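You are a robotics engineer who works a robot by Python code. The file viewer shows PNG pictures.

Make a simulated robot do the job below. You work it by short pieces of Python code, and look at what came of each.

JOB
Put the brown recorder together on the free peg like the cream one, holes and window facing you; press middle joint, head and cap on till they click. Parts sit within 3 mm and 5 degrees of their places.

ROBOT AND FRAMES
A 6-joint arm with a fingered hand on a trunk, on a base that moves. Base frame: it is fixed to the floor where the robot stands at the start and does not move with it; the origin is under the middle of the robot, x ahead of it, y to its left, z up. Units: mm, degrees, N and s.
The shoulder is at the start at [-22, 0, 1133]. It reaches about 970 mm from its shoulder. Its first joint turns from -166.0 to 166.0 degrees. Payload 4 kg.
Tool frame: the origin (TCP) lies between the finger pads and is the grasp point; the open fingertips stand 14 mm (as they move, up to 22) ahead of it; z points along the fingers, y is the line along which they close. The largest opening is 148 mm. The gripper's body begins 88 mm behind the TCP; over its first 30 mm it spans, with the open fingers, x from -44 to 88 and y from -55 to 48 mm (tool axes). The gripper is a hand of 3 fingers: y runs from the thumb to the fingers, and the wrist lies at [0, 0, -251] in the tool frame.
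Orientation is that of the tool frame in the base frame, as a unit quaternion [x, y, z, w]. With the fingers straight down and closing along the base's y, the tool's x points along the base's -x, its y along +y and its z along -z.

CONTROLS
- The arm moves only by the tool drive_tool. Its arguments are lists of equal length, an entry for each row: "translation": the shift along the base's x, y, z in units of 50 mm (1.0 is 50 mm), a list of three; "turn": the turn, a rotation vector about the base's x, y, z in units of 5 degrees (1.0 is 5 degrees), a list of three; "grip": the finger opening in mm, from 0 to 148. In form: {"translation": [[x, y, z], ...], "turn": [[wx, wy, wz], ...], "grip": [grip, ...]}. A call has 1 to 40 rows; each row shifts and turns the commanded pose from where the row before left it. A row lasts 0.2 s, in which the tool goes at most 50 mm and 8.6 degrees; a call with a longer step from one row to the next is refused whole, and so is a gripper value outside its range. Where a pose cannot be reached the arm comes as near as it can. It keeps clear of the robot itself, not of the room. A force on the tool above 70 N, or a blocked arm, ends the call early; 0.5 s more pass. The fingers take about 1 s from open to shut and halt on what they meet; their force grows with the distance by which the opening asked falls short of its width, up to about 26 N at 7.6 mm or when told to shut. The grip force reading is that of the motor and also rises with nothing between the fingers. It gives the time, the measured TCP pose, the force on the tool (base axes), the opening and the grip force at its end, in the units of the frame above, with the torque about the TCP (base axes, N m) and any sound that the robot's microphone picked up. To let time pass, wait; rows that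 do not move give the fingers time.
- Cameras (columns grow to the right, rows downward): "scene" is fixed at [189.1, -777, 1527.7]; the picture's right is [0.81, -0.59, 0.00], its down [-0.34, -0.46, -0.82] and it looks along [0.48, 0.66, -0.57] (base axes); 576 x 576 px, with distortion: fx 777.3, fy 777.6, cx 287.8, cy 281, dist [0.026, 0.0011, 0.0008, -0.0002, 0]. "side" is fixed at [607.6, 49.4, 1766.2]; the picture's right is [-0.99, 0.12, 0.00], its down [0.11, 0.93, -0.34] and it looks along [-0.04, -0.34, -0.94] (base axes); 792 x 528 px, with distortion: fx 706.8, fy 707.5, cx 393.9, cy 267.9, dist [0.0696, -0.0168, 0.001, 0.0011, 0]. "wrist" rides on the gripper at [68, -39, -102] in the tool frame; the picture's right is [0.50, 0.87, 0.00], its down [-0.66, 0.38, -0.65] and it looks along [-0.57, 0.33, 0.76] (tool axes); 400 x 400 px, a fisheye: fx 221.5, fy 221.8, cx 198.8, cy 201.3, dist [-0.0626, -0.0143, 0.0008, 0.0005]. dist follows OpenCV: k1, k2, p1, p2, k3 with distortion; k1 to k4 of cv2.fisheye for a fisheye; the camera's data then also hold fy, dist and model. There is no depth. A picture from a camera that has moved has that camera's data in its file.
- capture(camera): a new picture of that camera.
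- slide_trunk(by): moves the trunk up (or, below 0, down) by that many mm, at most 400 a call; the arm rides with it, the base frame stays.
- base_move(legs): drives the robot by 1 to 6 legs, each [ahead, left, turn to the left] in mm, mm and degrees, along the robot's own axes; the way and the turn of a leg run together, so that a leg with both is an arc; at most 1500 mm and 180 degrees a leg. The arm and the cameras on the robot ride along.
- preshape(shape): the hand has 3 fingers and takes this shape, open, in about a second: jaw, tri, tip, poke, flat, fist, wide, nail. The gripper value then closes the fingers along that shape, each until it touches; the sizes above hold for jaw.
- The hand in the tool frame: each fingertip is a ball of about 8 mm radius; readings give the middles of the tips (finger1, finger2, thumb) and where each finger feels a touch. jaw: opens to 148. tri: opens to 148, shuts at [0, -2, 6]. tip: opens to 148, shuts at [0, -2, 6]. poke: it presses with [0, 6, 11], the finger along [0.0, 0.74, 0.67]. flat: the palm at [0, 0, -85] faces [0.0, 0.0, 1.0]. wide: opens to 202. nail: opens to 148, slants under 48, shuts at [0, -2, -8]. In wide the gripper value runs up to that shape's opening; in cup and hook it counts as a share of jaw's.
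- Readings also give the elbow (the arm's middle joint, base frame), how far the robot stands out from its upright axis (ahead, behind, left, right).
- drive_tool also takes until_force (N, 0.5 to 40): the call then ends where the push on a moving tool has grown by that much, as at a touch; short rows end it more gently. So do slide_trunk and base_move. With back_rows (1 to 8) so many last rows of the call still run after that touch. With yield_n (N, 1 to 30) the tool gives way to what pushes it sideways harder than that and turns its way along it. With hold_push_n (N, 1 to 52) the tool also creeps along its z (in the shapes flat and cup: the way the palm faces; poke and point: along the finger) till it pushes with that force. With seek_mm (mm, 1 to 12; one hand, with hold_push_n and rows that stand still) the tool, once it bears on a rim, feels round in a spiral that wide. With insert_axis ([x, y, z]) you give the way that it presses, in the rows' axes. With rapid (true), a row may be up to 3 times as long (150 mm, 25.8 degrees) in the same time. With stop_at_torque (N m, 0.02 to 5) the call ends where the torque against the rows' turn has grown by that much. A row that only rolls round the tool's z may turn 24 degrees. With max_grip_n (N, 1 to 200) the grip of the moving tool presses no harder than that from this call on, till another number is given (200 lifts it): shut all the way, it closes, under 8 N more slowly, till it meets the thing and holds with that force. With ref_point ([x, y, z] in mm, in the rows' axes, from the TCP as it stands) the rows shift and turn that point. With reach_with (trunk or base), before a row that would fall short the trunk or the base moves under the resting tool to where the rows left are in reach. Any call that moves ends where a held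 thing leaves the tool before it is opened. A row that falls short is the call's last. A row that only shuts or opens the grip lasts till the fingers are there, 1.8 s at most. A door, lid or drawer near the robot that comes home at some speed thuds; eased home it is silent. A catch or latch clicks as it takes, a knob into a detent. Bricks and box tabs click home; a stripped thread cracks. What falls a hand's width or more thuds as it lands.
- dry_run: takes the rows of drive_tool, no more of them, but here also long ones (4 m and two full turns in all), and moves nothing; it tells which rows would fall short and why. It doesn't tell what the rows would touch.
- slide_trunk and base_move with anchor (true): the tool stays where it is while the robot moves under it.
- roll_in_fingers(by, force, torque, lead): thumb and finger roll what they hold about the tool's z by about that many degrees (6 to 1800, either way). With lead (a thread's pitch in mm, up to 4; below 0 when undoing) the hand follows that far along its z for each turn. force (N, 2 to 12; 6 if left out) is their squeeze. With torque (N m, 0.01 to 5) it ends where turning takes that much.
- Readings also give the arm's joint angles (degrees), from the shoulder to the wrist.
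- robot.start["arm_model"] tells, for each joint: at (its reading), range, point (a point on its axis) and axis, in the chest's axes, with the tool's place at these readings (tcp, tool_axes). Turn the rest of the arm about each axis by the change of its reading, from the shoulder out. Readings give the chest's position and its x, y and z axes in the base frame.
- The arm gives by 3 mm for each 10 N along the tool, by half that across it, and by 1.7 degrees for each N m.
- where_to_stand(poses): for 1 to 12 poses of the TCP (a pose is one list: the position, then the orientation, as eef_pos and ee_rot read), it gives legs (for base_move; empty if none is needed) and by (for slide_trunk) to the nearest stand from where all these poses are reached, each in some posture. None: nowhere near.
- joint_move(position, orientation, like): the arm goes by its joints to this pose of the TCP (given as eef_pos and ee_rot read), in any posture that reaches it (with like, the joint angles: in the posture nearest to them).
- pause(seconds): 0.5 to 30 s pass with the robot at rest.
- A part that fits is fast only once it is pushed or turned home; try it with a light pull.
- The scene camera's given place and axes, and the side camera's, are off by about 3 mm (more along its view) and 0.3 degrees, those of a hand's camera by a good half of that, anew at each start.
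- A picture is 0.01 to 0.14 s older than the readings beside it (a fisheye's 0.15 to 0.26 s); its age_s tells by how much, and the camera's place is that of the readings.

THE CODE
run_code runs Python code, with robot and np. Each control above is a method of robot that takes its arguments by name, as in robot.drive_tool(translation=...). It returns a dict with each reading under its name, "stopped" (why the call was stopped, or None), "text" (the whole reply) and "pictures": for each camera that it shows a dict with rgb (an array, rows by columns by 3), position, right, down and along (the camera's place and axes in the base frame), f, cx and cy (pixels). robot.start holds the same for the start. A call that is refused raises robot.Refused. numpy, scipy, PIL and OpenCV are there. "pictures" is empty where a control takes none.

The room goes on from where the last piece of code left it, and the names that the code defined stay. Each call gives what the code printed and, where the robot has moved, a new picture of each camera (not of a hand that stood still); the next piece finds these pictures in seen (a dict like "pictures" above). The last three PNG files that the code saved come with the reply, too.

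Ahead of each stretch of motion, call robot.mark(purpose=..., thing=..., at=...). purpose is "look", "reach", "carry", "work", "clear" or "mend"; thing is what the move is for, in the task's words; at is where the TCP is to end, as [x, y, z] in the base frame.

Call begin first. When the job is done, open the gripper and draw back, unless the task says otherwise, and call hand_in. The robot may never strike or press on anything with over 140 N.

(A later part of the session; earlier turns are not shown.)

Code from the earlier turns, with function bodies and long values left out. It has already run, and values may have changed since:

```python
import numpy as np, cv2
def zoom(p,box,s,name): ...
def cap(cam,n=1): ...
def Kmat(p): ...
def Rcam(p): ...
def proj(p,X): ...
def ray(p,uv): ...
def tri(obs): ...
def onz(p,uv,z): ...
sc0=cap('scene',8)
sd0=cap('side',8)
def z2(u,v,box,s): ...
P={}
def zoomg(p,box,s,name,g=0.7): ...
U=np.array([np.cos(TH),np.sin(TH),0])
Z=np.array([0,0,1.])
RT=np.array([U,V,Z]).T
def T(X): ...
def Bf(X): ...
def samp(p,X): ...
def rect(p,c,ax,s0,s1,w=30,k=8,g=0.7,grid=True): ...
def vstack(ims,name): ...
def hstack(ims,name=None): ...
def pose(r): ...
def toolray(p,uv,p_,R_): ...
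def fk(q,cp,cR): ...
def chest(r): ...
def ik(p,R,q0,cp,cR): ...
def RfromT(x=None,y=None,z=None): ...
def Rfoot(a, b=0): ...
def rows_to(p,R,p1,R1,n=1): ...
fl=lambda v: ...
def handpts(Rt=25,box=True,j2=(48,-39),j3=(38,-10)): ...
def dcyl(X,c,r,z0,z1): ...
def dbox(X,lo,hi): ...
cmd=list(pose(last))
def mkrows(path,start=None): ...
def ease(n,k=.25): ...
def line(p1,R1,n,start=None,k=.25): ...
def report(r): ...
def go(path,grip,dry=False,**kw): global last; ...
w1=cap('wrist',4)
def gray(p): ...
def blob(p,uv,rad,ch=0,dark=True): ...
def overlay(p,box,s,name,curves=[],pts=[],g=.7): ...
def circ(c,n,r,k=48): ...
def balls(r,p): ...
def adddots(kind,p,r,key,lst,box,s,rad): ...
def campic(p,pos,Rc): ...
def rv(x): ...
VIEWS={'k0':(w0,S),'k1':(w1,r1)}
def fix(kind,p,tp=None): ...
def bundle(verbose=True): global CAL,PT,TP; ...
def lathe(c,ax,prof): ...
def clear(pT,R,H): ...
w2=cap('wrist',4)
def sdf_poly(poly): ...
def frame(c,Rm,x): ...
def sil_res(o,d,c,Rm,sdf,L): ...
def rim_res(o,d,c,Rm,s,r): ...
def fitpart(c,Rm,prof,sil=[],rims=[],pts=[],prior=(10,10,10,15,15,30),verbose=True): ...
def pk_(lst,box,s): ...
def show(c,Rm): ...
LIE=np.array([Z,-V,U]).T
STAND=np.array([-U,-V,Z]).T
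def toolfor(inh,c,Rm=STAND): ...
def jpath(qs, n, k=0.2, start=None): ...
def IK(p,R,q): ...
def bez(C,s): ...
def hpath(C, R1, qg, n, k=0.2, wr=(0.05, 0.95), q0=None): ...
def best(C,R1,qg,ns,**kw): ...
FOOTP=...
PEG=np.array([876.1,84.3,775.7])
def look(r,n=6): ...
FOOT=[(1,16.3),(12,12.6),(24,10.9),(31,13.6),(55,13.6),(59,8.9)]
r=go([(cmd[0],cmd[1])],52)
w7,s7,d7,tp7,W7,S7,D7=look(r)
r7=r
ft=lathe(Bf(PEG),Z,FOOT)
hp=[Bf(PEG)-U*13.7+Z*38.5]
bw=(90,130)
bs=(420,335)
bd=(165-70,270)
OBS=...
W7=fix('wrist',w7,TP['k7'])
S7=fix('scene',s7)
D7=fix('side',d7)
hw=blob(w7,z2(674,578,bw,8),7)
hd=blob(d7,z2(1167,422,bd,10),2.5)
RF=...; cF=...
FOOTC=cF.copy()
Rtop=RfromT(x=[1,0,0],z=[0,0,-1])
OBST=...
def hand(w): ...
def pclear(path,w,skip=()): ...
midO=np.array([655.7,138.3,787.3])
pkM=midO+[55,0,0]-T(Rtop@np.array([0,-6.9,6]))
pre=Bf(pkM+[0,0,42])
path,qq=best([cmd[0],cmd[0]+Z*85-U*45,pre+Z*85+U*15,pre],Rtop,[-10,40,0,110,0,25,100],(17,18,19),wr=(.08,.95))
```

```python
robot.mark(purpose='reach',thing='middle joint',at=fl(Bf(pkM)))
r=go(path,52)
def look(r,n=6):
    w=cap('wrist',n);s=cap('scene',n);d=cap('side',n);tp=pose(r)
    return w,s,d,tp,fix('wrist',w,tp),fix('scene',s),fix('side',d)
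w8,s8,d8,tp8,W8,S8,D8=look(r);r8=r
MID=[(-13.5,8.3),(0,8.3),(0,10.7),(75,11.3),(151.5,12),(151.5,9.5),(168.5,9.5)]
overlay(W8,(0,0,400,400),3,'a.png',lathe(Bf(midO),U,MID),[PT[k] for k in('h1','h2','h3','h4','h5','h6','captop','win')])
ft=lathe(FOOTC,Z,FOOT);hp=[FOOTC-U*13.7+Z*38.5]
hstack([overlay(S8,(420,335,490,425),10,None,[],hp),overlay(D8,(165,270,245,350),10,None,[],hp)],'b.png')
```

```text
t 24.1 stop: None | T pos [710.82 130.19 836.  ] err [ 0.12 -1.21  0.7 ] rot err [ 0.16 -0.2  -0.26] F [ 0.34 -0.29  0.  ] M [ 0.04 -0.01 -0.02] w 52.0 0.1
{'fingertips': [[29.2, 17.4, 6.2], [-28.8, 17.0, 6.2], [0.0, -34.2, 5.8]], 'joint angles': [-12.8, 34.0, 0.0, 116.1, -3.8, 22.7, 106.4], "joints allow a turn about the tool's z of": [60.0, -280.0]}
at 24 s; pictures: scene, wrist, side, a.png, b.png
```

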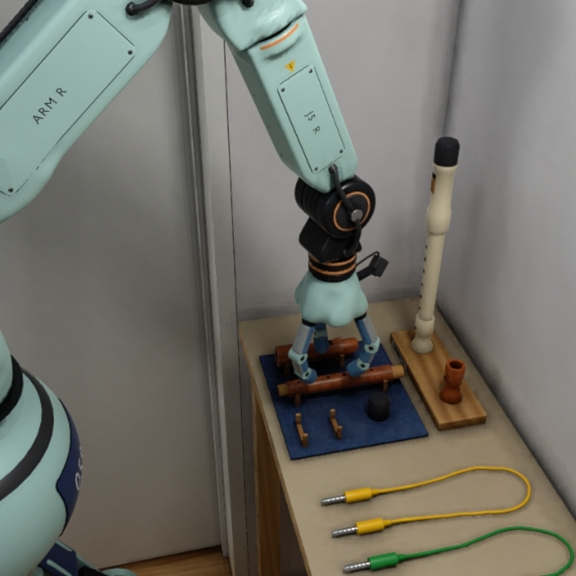

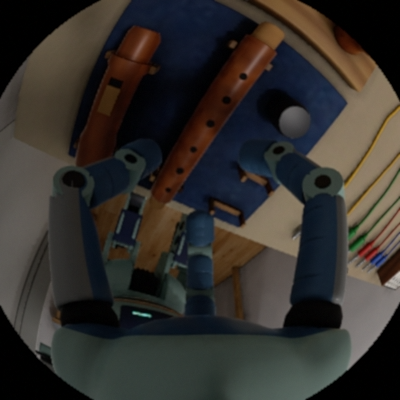

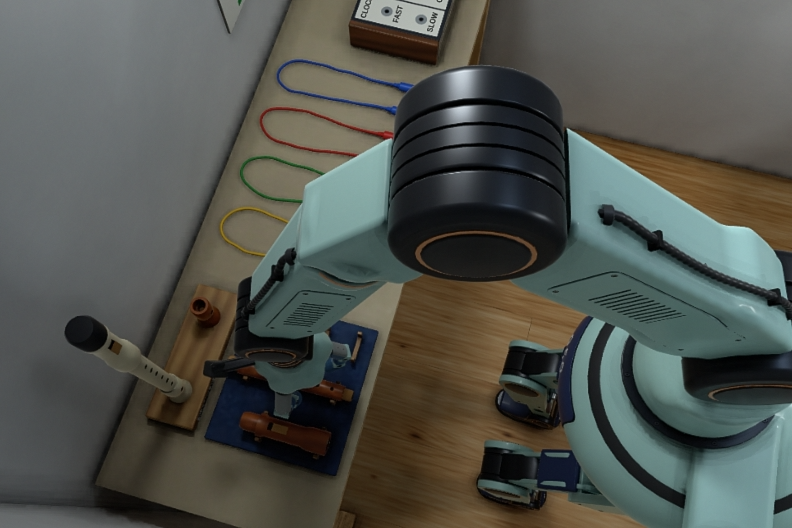

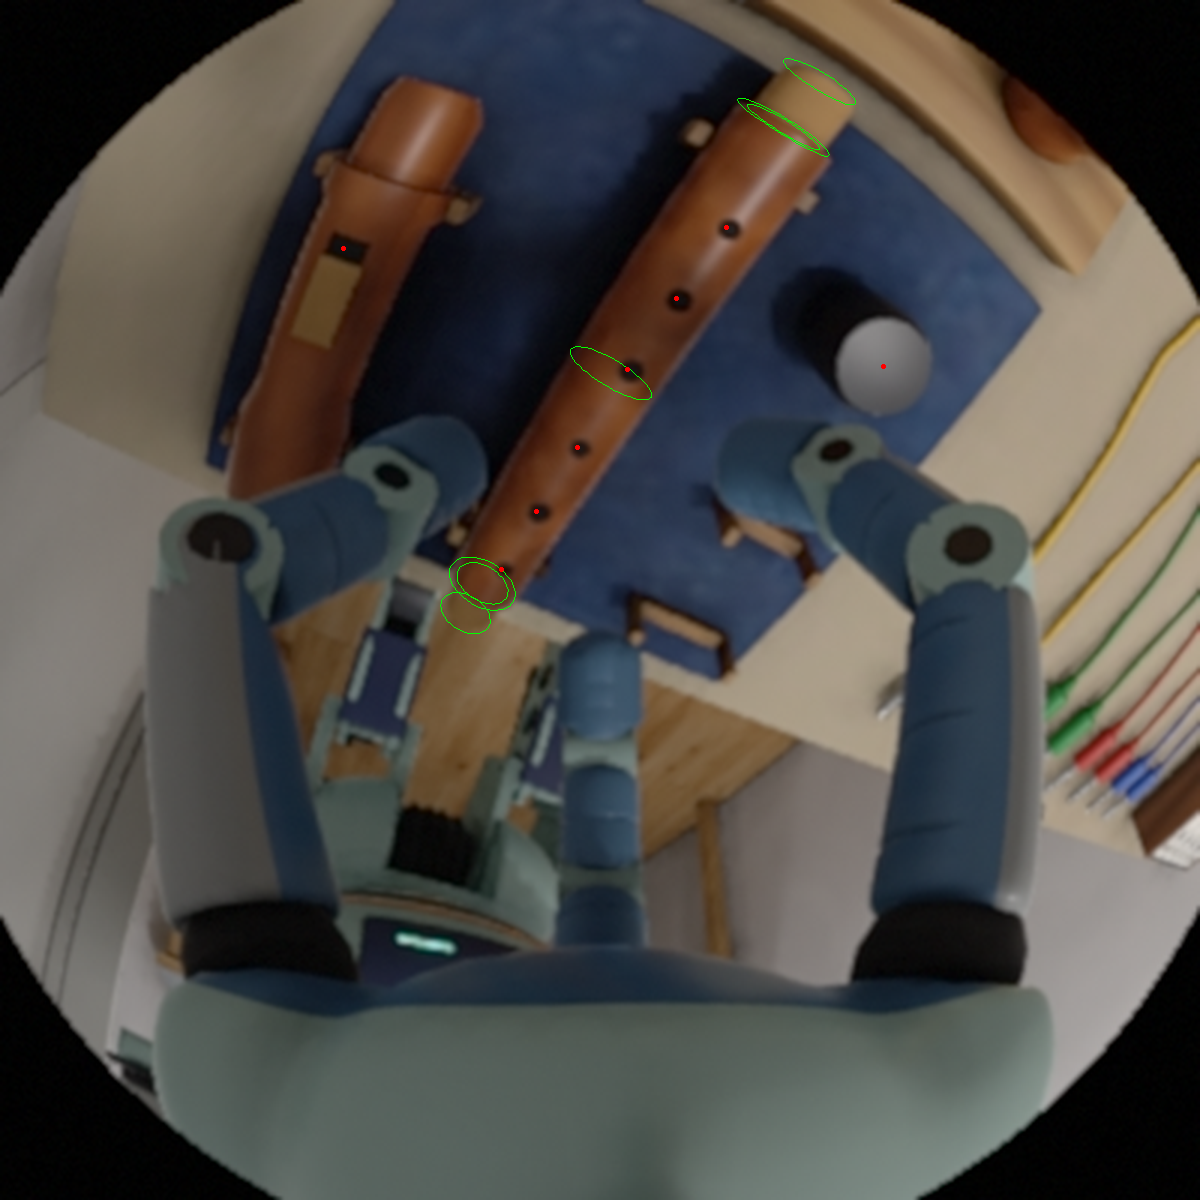

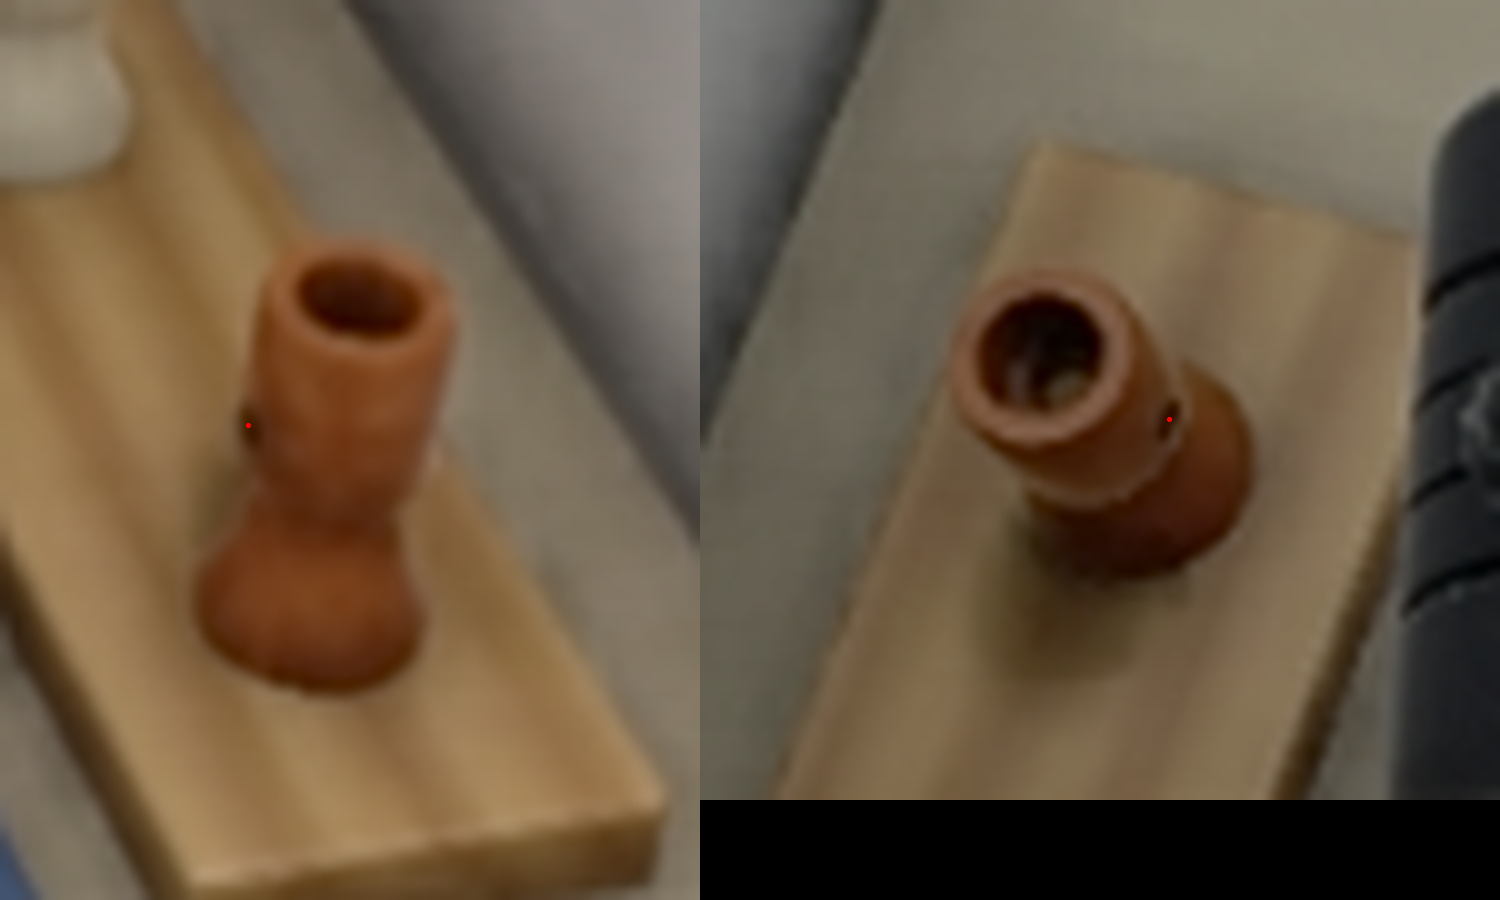

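```python
VIEWS['k8']=(w8,r8)
for k,rad in(('h1',6),('h2',6.5),('h3',6.5),('h4',5.5),('h5',5.5),('h6',4)):
    u0=proj(W8,PT[k])[0]+[1,.3];c=blob(w8,u0,rad);OBS.append(('wrist',w8,k,c,.35 if k!='h6' else .6))
OBS+=[('wrist',w8,'captop',z2(884,366,(0,0),3),.6),('wrist',w8,'win',z2(347,249,(0,0),3),.6),('wrist',w8,'matC',z2(1041,310,(0,0),3),.8)]
bundle(False);print(CAL,{k:T(TP[k][0]-pose(VIEWS[k][1])[0]) for k in TP});print({k:T(PT[k]) for k in PT if k[0]=='h' or k in('captop','win','cf','pegtop')})
SC=fix('scene',sc0);SD=fix('side',sd0);W1=fix('wrist',w1,TP['k1']);W2=fix('wrist',w2,TP['k2']);W8=fix('wrist',w8,TP['k8'])
def edges(p,c,ax,ss,rfun,sides=(-1,1),win=2.0,feat=None,avg=2):
    # silhouette pixels of a lathe: strongest colour step near the predicted tangent line
    out=[]
    for s in ss:
        X=c+ax*s;d=p['position']-X;d-=ax*(d@ax);D=np.linalg.norm(d);d/=D;n=np.cross(ax,d);r=rfun(s)
        for sg in sides:
            e=sg*n*np.sqrt(1-(r/D)**2)+d*r/D;t=np.arange(-win-1,win+1.01,.1)
            G=np.mean([samp(p,X+ax*a+e*(rfun(s+a)+t[:,None])) for a in np.linspace(-avg,avg,5)],0)
            f=feat(G) if feat else G
            g=np.gradient(f,axis=0);g=np.abs(g) if g.ndim==1 else np.linalg.norm(g,axis=1)
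            g[:10]=0;g[-10:]=0;i=g.argmax();m=(np.abs(np.arange(len(t))-i)<9)&(g>.6*g[i]);tt=(t*g*m).sum()/(g*m).sum()
            out.append((s,sg,tt,proj(p,X+e*(r+tt))[0],g[i]))
    return out
rM=lambda s:10.75+1.25*s/151.5
rb=lambda G:G[:,0]-G[:,2]
hs=[T(PT['h%d'%i]) for i in range(1,7)]
midO=np.array([655.7,np.mean([h[1] for h in hs]),np.mean([h[2]-rM(h[0]-655.7) for h in hs])]);print(midO)
ss=[25,40,55,70,85,100,115,125]
for nm,p in(('SC',SC),('SD',SD),('W1',W1),('W2',W2),('W8',W8)):
    E=edges(p,Bf(midO),U,ss,rM,feat=rb);print(nm,np.array([e[2] for e in E[0::2]]),np.array([e[2] for e in E[1::2]]))
vstack([rect(p,Bf(midO),U,-25,180,k=7,w=18) for p in(W1,W2,W8,SD)],'a.png')
```

```text
{'scene': array([ 3.06,  1.74, -2.51,  0.2 , -0.07,  0.04]), 'side': array([ 0.96,  0.47, -1.73, -0.04, -0.03,  0.03]), 'wrist': array([-0.29, -0.42, -0.78, -0.03, -0.15, -0.14])} {'k0': array([ 0.46, -0.51,  0.17]), 'k1': array([-0.29, -0.48, -0.09]), 'k2': array([-0.43, -0.78,  0.46]), 'k4': array([-0.3 , -0.45,  0.72]), 'k7': array([-0.24, -0.13, -0.01]), 'k8': array([0.18, 0.33, 0.12])}
{'captop': array([771.58,  85.4 , 794.76]), 'cf': array([861.99, 193.64, 816.54]), 'h1': array([776.83, 137.46, 800.07]), 'h2': array([756.86, 137.52, 799.81]), 'h3': array([736.94, 137.55, 799.62]), 'h4': array([713.85, 137.59, 799.28]), 'h5': array([692.94, 137.62, 799.19]), 'h6': array([671.88, 137.57, 798.92]), 'pegtop': array([875.65,  83.62, 817.  ]), 'win': array([735.8 , 207.27, 801.67])}
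[655.7  137.55 788.16]
SC [0.4 0.7 0.5 0.2 0.8 0.8 0.4 0.9] [-1.61 -1.61 -1.61 -1.56 -1.61 -1.61 -1.62 -1.61]
SD [-0.01 -0.11 -0.2   0.19 -0.1  -0.1   0.19 -0.3 ] [-0.8 -0.8 -0.6 -0.8 -0.7 -0.5 -0.8 -0.8]
W1 [0.6  0.6  0.51 0.5  0.5  0.5  0.4  0.49] [-1.   -1.11 -1.19 -1.11 -1.01 -1.01 -1.21 -1.01]
W2 [0.4  0.5  0.5  0.41 0.5  0.59 0.6  0.59] [-1.25 -1.02 -1.1  -1.11 -1.02 -1.12 -1.11 -1.11]
W8 [0.39 0.78 0.4  0.4  0.68 0.41 0.49 0.3 ] [-0.8  -0.79 -0.6  -0.71 -0.52 -0.59 -0.6  -0.6 ]
at 24 s; pictures: a.png
```

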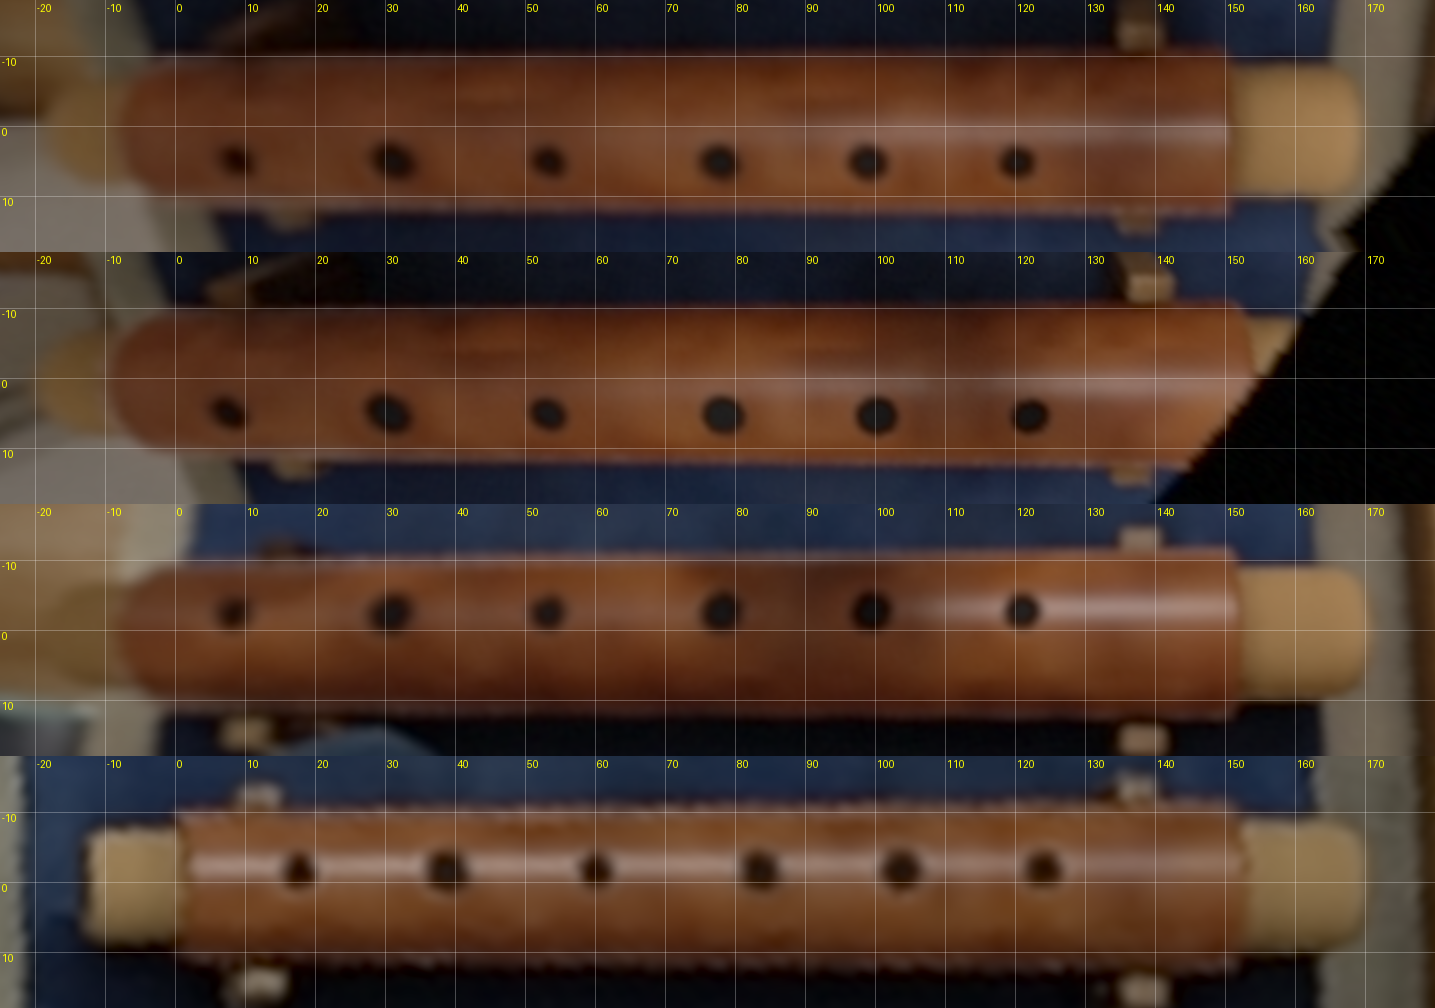

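```python
midO=np.array([655.7,137.85,788.6]);pkM=midO+[55,0,0]-T(Rtop@np.array([0,-6.9,6]))
off=np.array([.3,-.7,.7])
r=go(line(Bf(pkM-off),Rtop,5),52)
w9,s9,d9,tp9,W9,S9,D9=look(r,4);r9=r
print(pkM)
for k,rad in(('h1',7),('h2',7.5),('h3',7.5),('h4',6.5),('h5',6.5)):
    u0=proj(W9,PT[k])[0];c=blob(w9,u0,rad);print(k,c-u0);OBS.append(('wrist',w9,k,c,.35))
VIEWS['k9']=(w9,r9);bundle(False);W9=fix('wrist',w9,TP['k9']);print(T(TP['k9'][0]),T(PT['h3']))
overlay(W9,(100,20,340,290),5,'a.png',lathe(Bf(midO),U,MID))
```

```text
t 25.5 stop: None | T pos [710.31 130.63 794.6 ] err [-0.09 -1.02  0.7 ] rot err [ 0.16 -0.2  -0.26] F [0.11 1.02 0.1 ] M [0.01 0.02 0.03] w 52.0 0.0
{'fingertips': [[29.2, 17.4, 6.2], [-28.8, 17.0, 6.2], [0.0, -34.2, 5.8]], 'joint angles': [-12.7, 39.8, 0.0, 115.0, -4.6, 18.1, 107.2], "joints allow a turn about the tool's z of": [60.0, -280.0]}
[710.7  130.95 794.6 ]
h1 [-0.1   0.61]
h2 [0.03 0.62]
h3 [0.06 0.26]
h4 [0.21 0.17]
h5 [ 0.14 -0.31]
[710.44 130.59 795.18] [736.79 137.38 799.89]
at 26 s; pictures: scene, wrist, side, a.png
```

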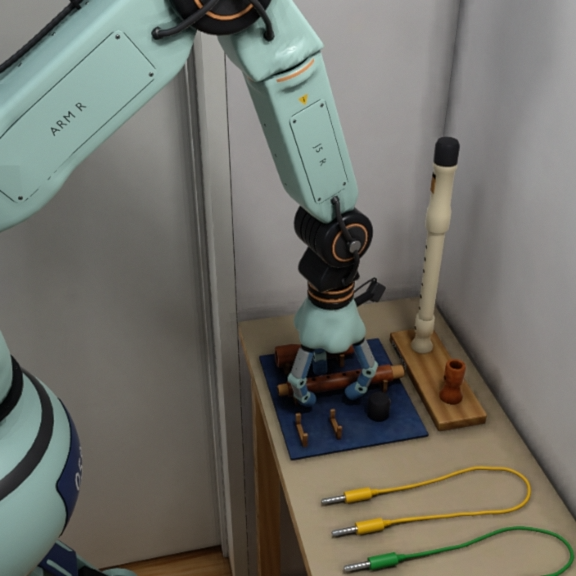

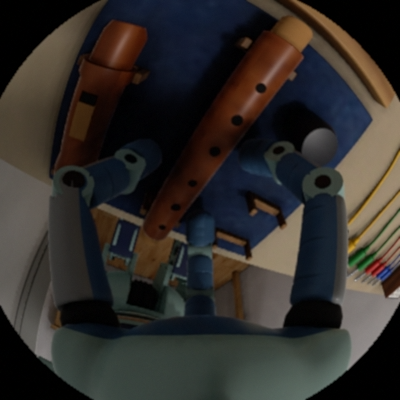

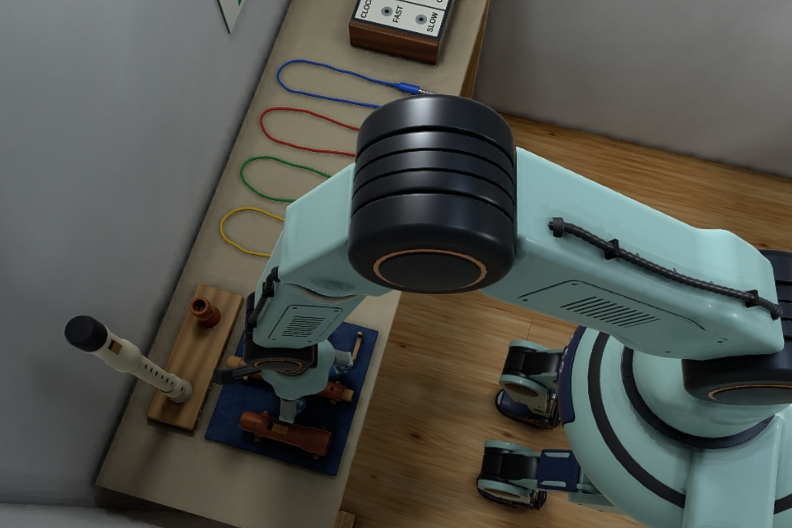

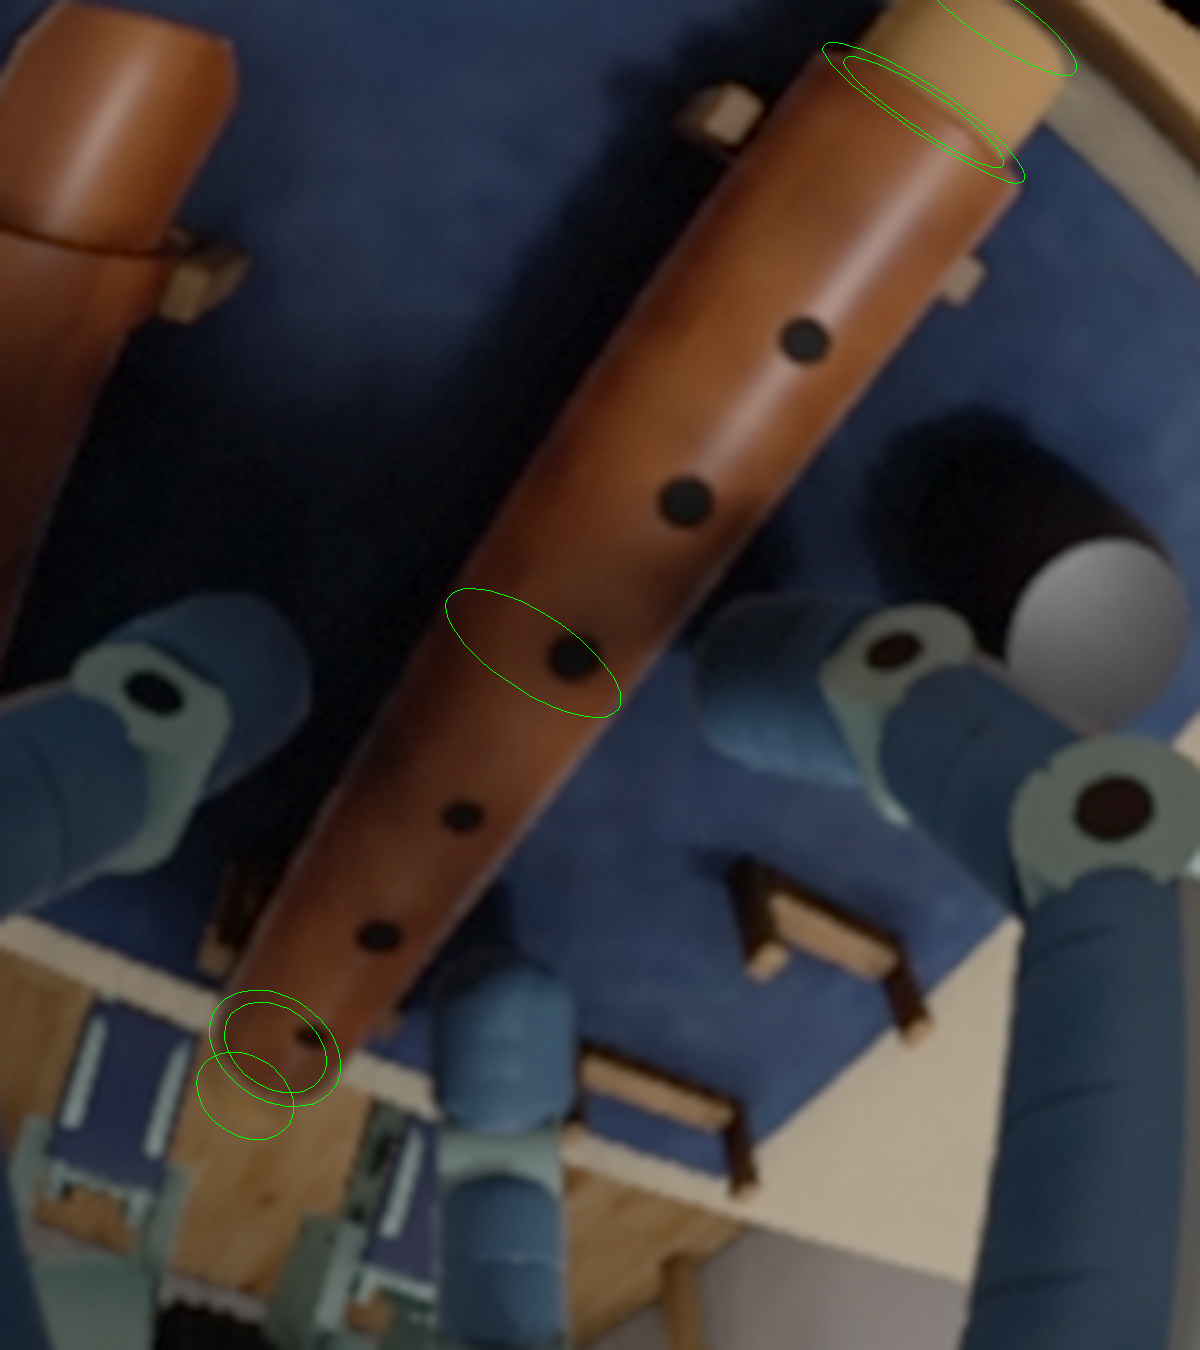

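```python
r=go([(cmd[0],cmd[1])],0,max_grip_n=200)
w10,s10,d10,tp10,W10,S10,D10=look(r,6);r10=r
overlay(W10,(100,20,340,290),5,'a.png',lathe(Bf(midO),U,MID),[PT['h%d'%i] for i in range(1,7)])
overlay(S10,(265,345,415,425),9,'b.png',lathe(Bf(midO),U,MID),[PT['h%d'%i] for i in range(1,7)])
```

```text
t 27.0 stop: None | T pos [710.26 130.5  794.8 ] err [-0.14 -1.15  0.9 ] rot err [ 0.16 -0.2  -0.26] F [ 0.23 -0.55 -0.1 ] M [-0.    0.01 -0.01] w 25.3 0.1
{'mean force': [0.14, -0.26, 0.26], 'fingertips': [[13.2, 9.0, 7.4], [-16.8, 10.4, 5.8], [0.1, -27.4, 6.9]], 'touch': [[14.6, 2.4, 6.7], None, [0.2, -20.1, 7.0]], 'joint angles': [-12.7, 39.8, 0.0, 115.0, -4.6, 18.1, 107.2], "joints allow a turn about the tool's z of": [60.0, -280.0]}
at 27 s; pictures: scene, wrist, side, a.png, b.png
```

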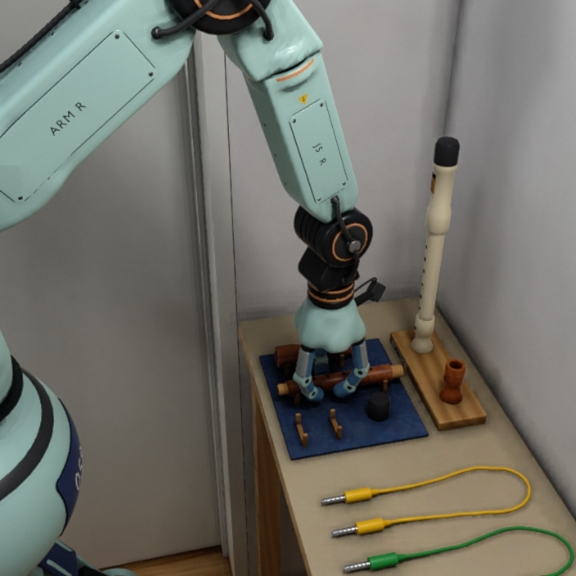

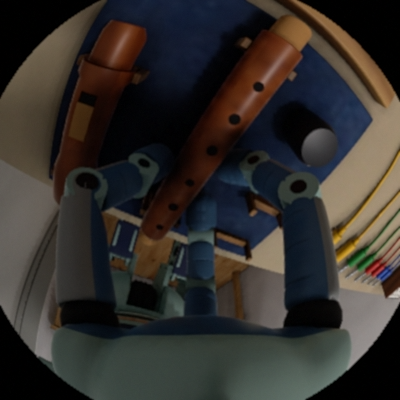

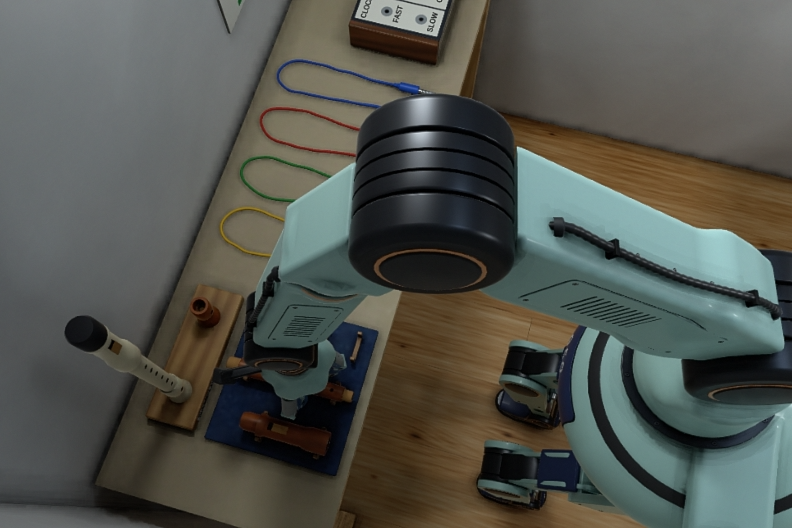

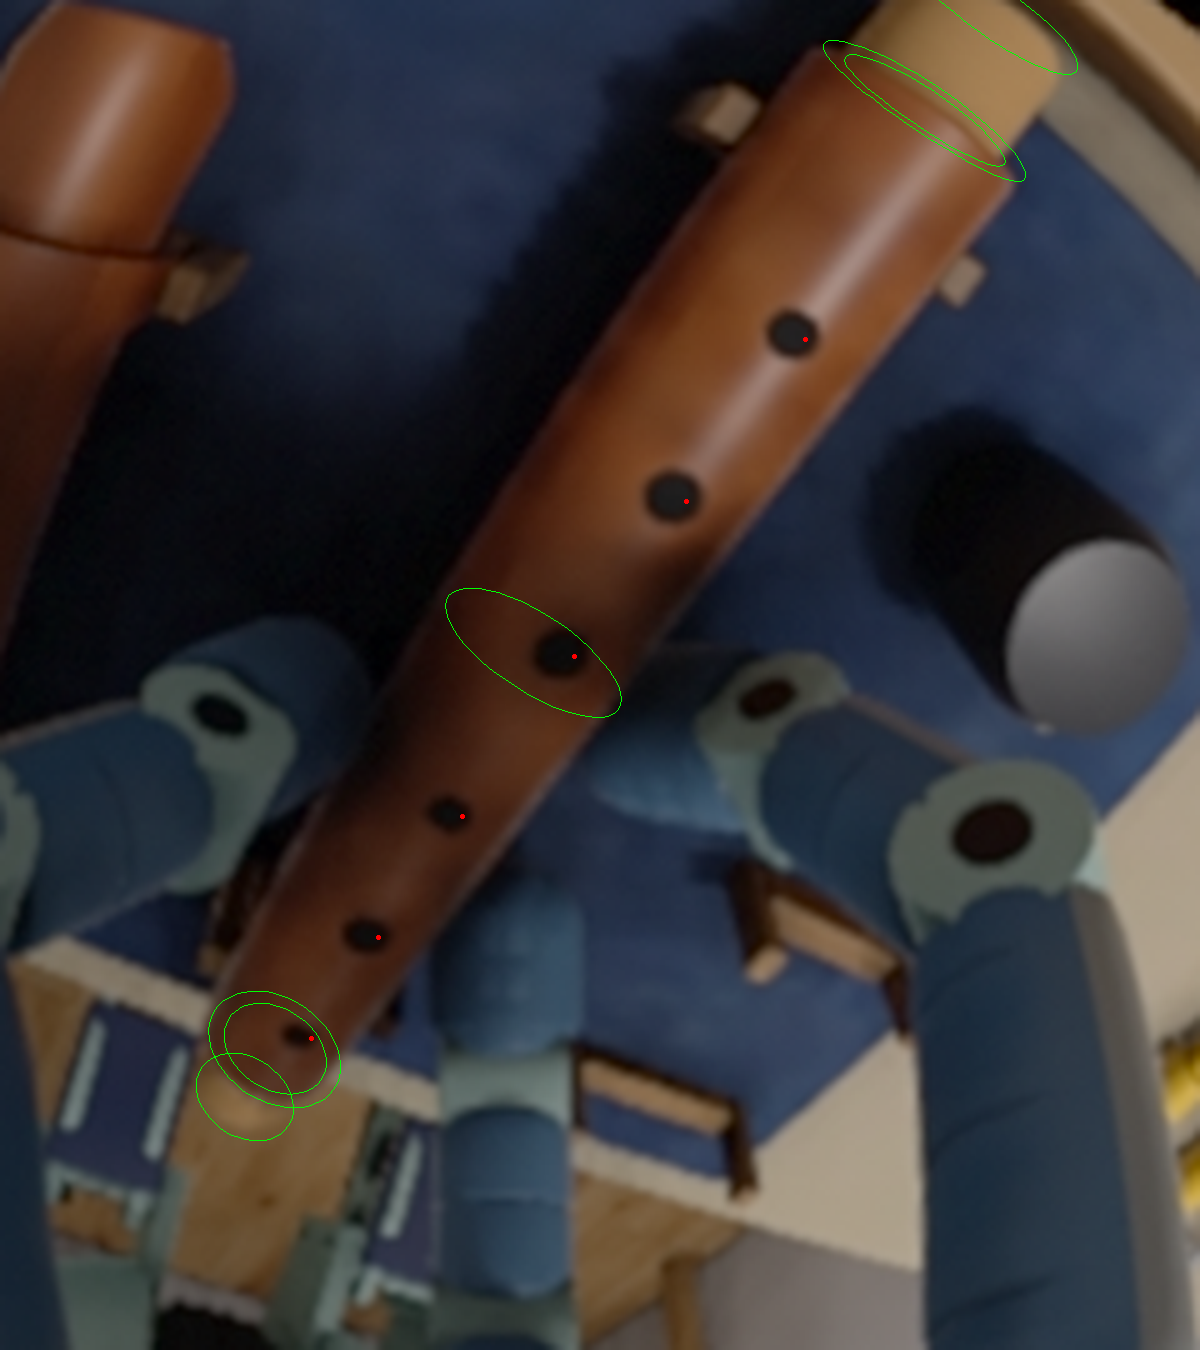

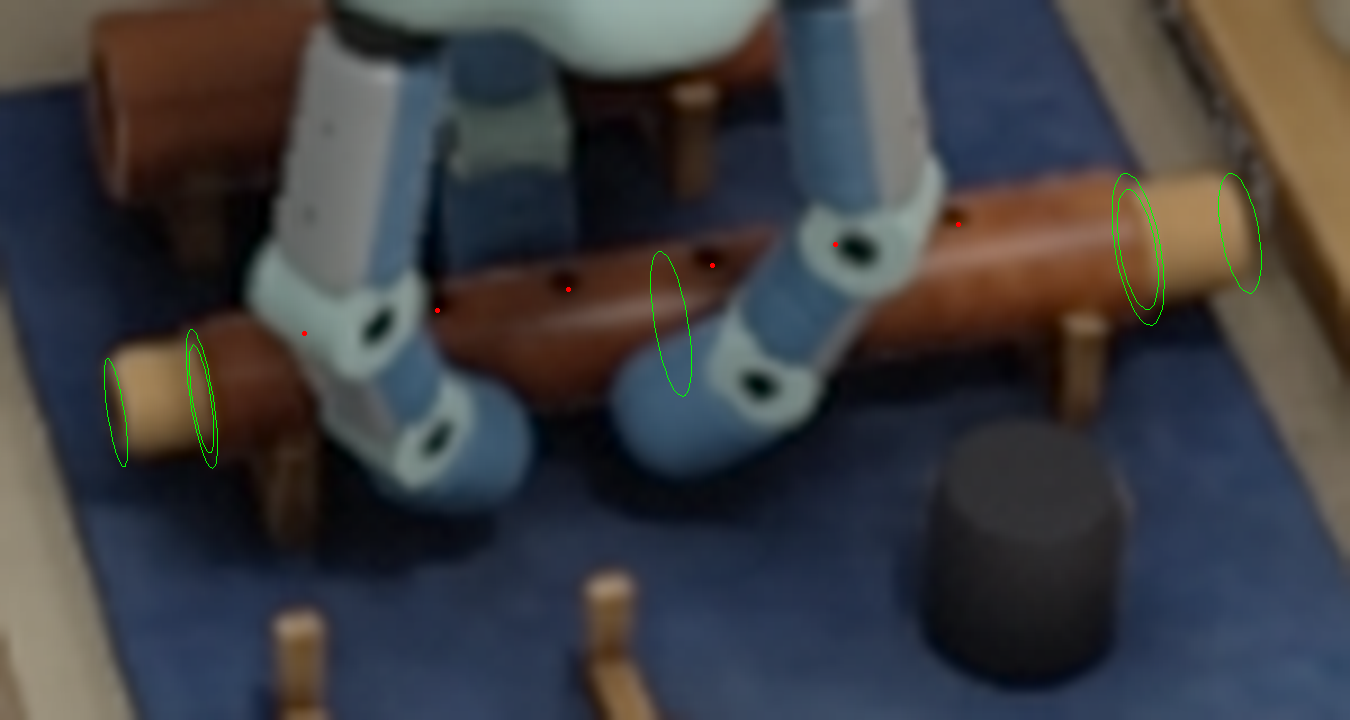

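```python
r=go([(cmd[0],cmd[1])]*3,0)
w10,s10,d10,tp10,W10,S10,D10=look(r,6);r10=r
overlay(W10,(100,20,340,290),5,'a.png',lathe(Bf(midO),U,MID),[PT['h%d'%i] for i in range(1,7)])
overlay(S10,(265,345,415,425),9,'b.png',lathe(Bf(midO),U,MID),[PT['h%d'%i] for i in range(1,7)])
```

```text
t 28.1 stop: None | T pos [710.09 130.65 794.8 ] err [-0.31 -1.    0.9 ] rot err [ 0.16 -0.2  -0.26] F [ 0.45 -0.03  0.7 ] M [0.03 0.   0.  ] w 22.2 26.2
{'mean force': [-0.3, -1.07, 0.45], 'fingertips': [[2.3, 6.4, 3.4], [-7.1, 6.0, 2.1], [0.3, -25.0, 5.7]], 'touch': [[0.3, 3.6, 3.0], None, [-0.1, -20.8, 5.6]], 'joint angles': [-12.7, 39.8, 0.0, 115.0, -4.6, 18.1, 107.2], "joints allow a turn about the tool's z of": [60.0, -280.0]}
at 28 s; pictures: scene, wrist, side, a.png, b.png
```

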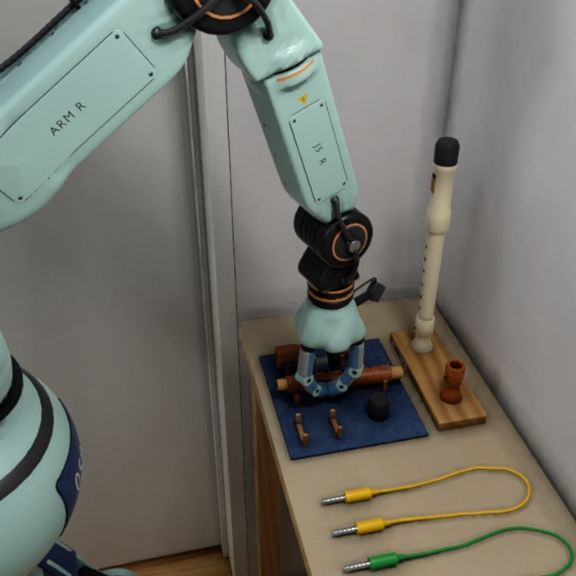

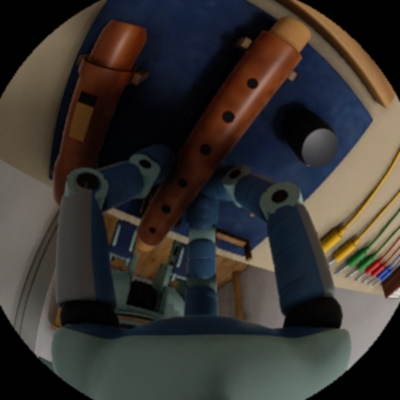

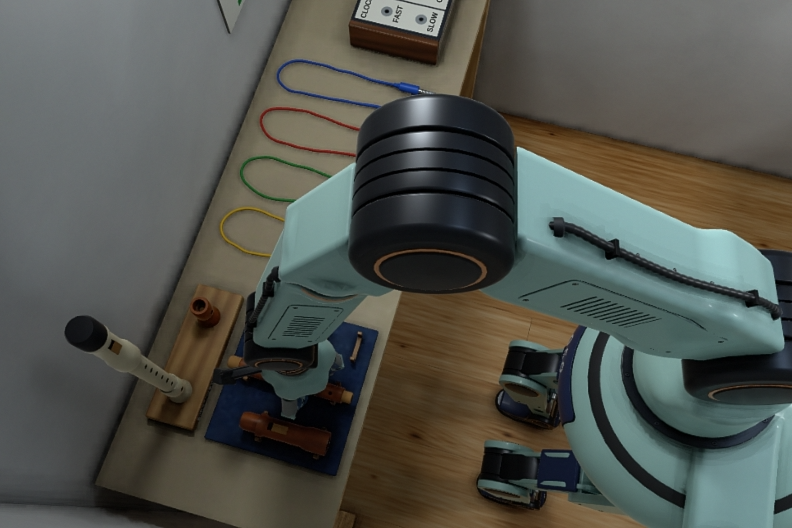

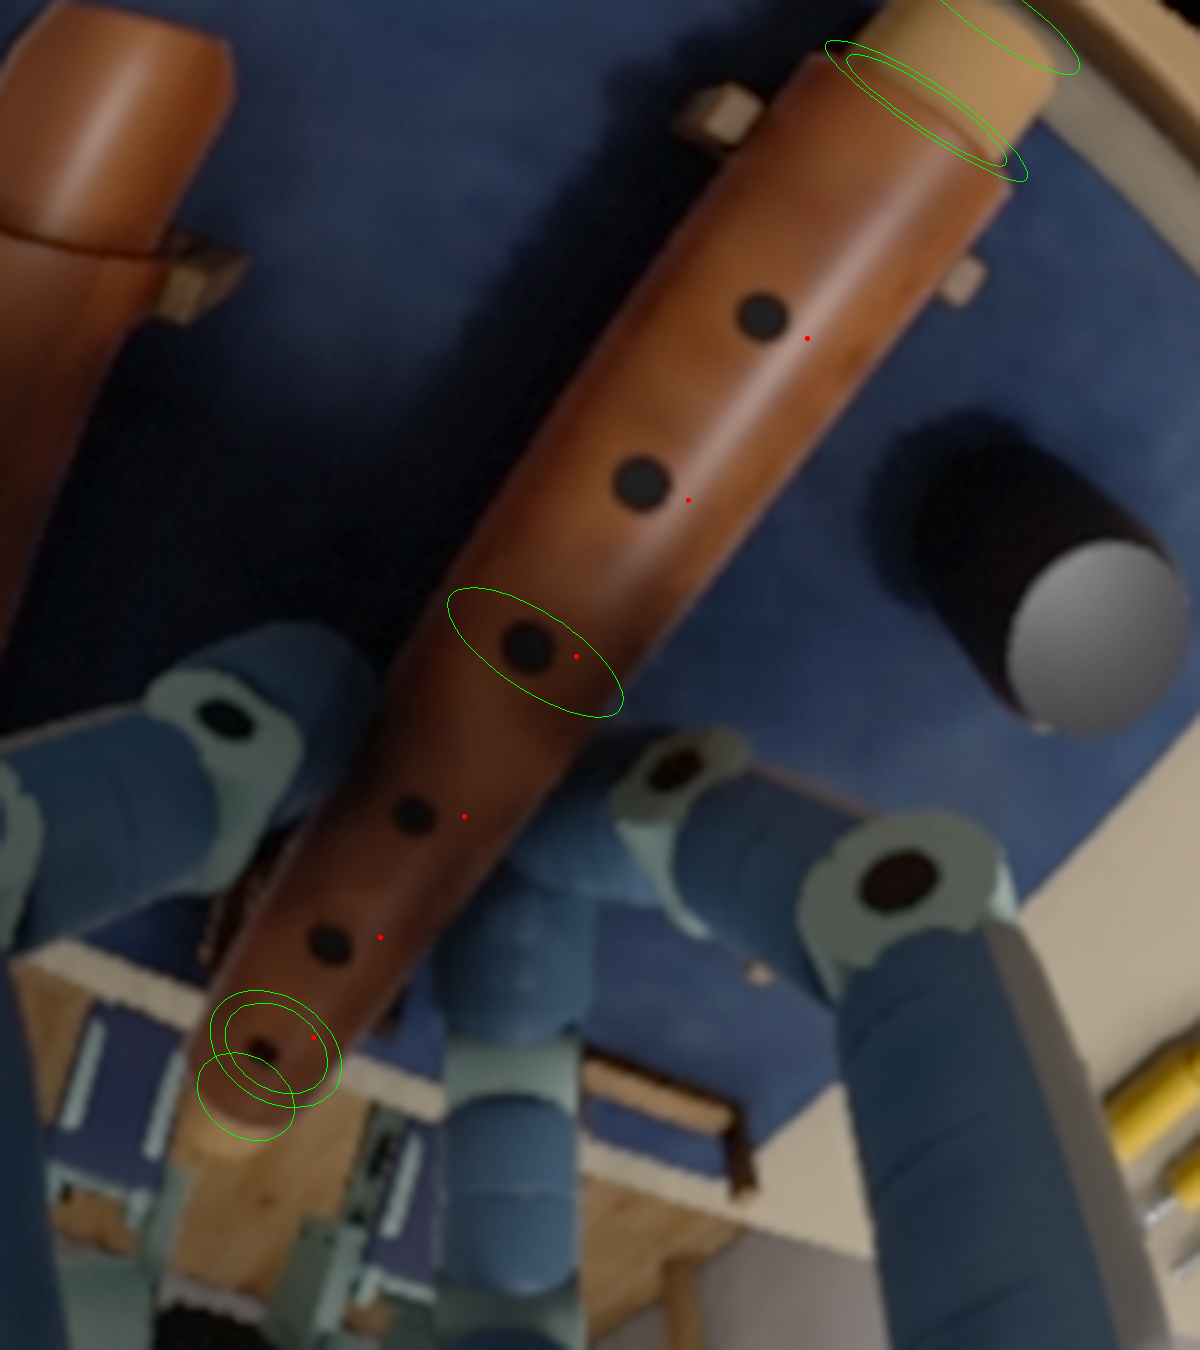

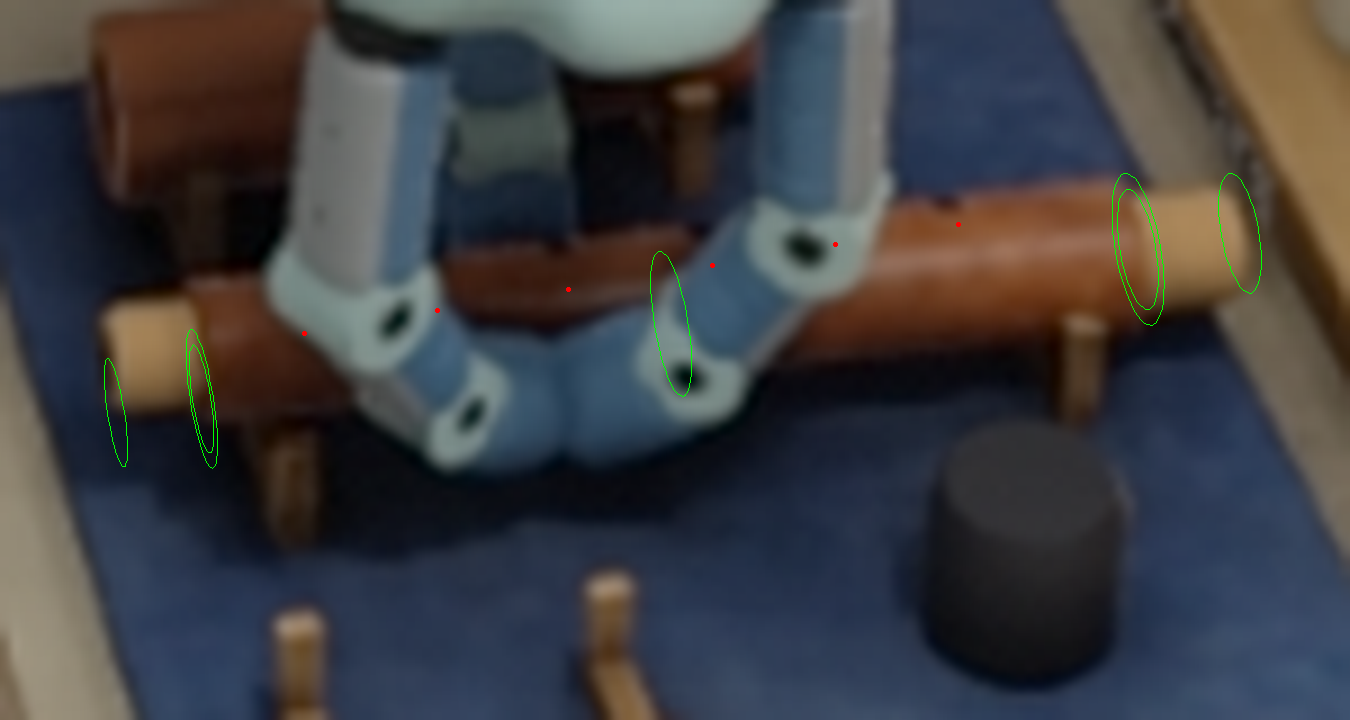

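```python
hs=[T(PT['h%d'%i]) for i in range(1,7)];HS=[h[0]-655.7 for h in hs];print(HS)
rM=lambda s:10.6+1.25*s/151.5
MIDP=[(-13.5,0),(-13.5,7.2),(-12,8.15),(0,8.15),(0,10.6),(151.5,11.85),(151.5,9.4),(167,9.4),(169.5,8),(169.5,0)]
def fitmid(c,Rm,views,holes,extra={},it=3,win=2.5):
    for k in range(it):
        sil=[];pts=[]
        for p,ss,sides,sg in views:
            E=edges(p,c,Rm[:,2],ss,lambda s:np.interp(s,[q[0]+1e-6*i for i,q in enumerate(MIDP)],[q[1] for q in MIDP]),sides=sides,win=win if k==0 else 1.5)
            sil.append((p,[e[3] for e in E],sg))
        for p,i,uv,sg in holes:pts.append((p,uv,(rM(HS[i])-.2,0,HS[i]),sg))
        c,Rm=fitpart(c,Rm,MIDP,sil=sil+extra.get('sil',[]),rims=extra.get('rims',[]),pts=pts,verbose=k==it-1)
    return c,Rm
bw=(100,20)
hw=[(W10,i,blob(w10,z2(*uv,bw,5),rad),.25) for i,(uv,rad) in enumerate([((762,316),7.5),((641,484),8),((528,647),7.5),((413,816),6.5),((329,946),6.5),((262,1053),4.5)])]
bs=(265,345)
cM,RM=fitpart(Bf(midO),LIE,MIDP,sil=[(S10,pk_([(150,298),(150,412),(230,275),(250,420),(500,250),(640,230),(1000,190),(1090,180),(900,345),(1000,330),(1200,186),(1200,304)],bs,9),.6)],pts=[(p,uv,(rM(HS[i])-.2,0,HS[i]),sg) for p,i,uv,sg in hw],verbose=False)
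cM,RM=fitmid(cM,RM,[(W10,[10,20,30,75,90,105,120,128,145],(-1,1),.4),(S10,[-7,6,115,125,145,160],(-1,1),.6)],hw)
show(cM,RM);pp,R=tp10;inM=(R.T@(cM-pp),R.T@RM);print(inM)
for t,c in zip(r10['touch'],r10['fingertips']):print((np.array(t)-inM[0])@inM[1] if t else None,(np.array(c)-inM[0])@inM[1])
MID=[(-12,8.15),(0,10.6),(75,11.2),(151.5,11.85),(167,9.4)]
overlay(W10,(100,0,340,270),5,'a.png',lathe(cM,RM[:,2],MID),[cM+RM@np.array([rM(s)-.2,0,s]) for s in HS])
overlay(S10,(265,345,415,425),9,'b.png',lathe(cM,RM[:,2],MID))
```

```text
[np.float64(120.93487109613068), np.float64(100.97833868842906), np.float64(81.0888659818105), np.float64(58.03580393577329), np.float64(37.13835475134306), np.float64(16.105052931414775)]
[-3.  -1.   0.  -2.3  0.1  0.5  0.1 -1.2  0.1  0.9  0.4  0.7  0.4  0.6  0.4  0.6  0.5  0.7]
[ 0.2 -1.5  0.7  0.5 -0.8 -0.  -1.7 -0.9  0.3  0.2 -1.7 -1.3]
[0.3 0.2]
[ 0.2 -0. ]
[ 0.4 -0.3]
[0.  0.2]
[-0.4 -0.1]
[-0.9  0.2]
sd [0.17 0.2  0.31 0.78 0.4  0.13]
origin [654.52 141.68 794.75] axis [ 1.   -0.02 -0.05] hole dir [0.05 0.25 0.97]
(array([-55.62, -10.78,  -0.11]), array([[ 0.05, -0.01,  1.  ],
       [-0.25,  0.97,  0.02],
       [-0.97, -0.25,  0.05]]))
[-3.72 12.8  56.26] [-4.71 15.4  58.33]
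None [-3.85 15.39 48.87]
[ -0.08 -11.46  55.53] [  0.9  -15.55  55.86]
at 28 s; pictures: a.png, b.png
```

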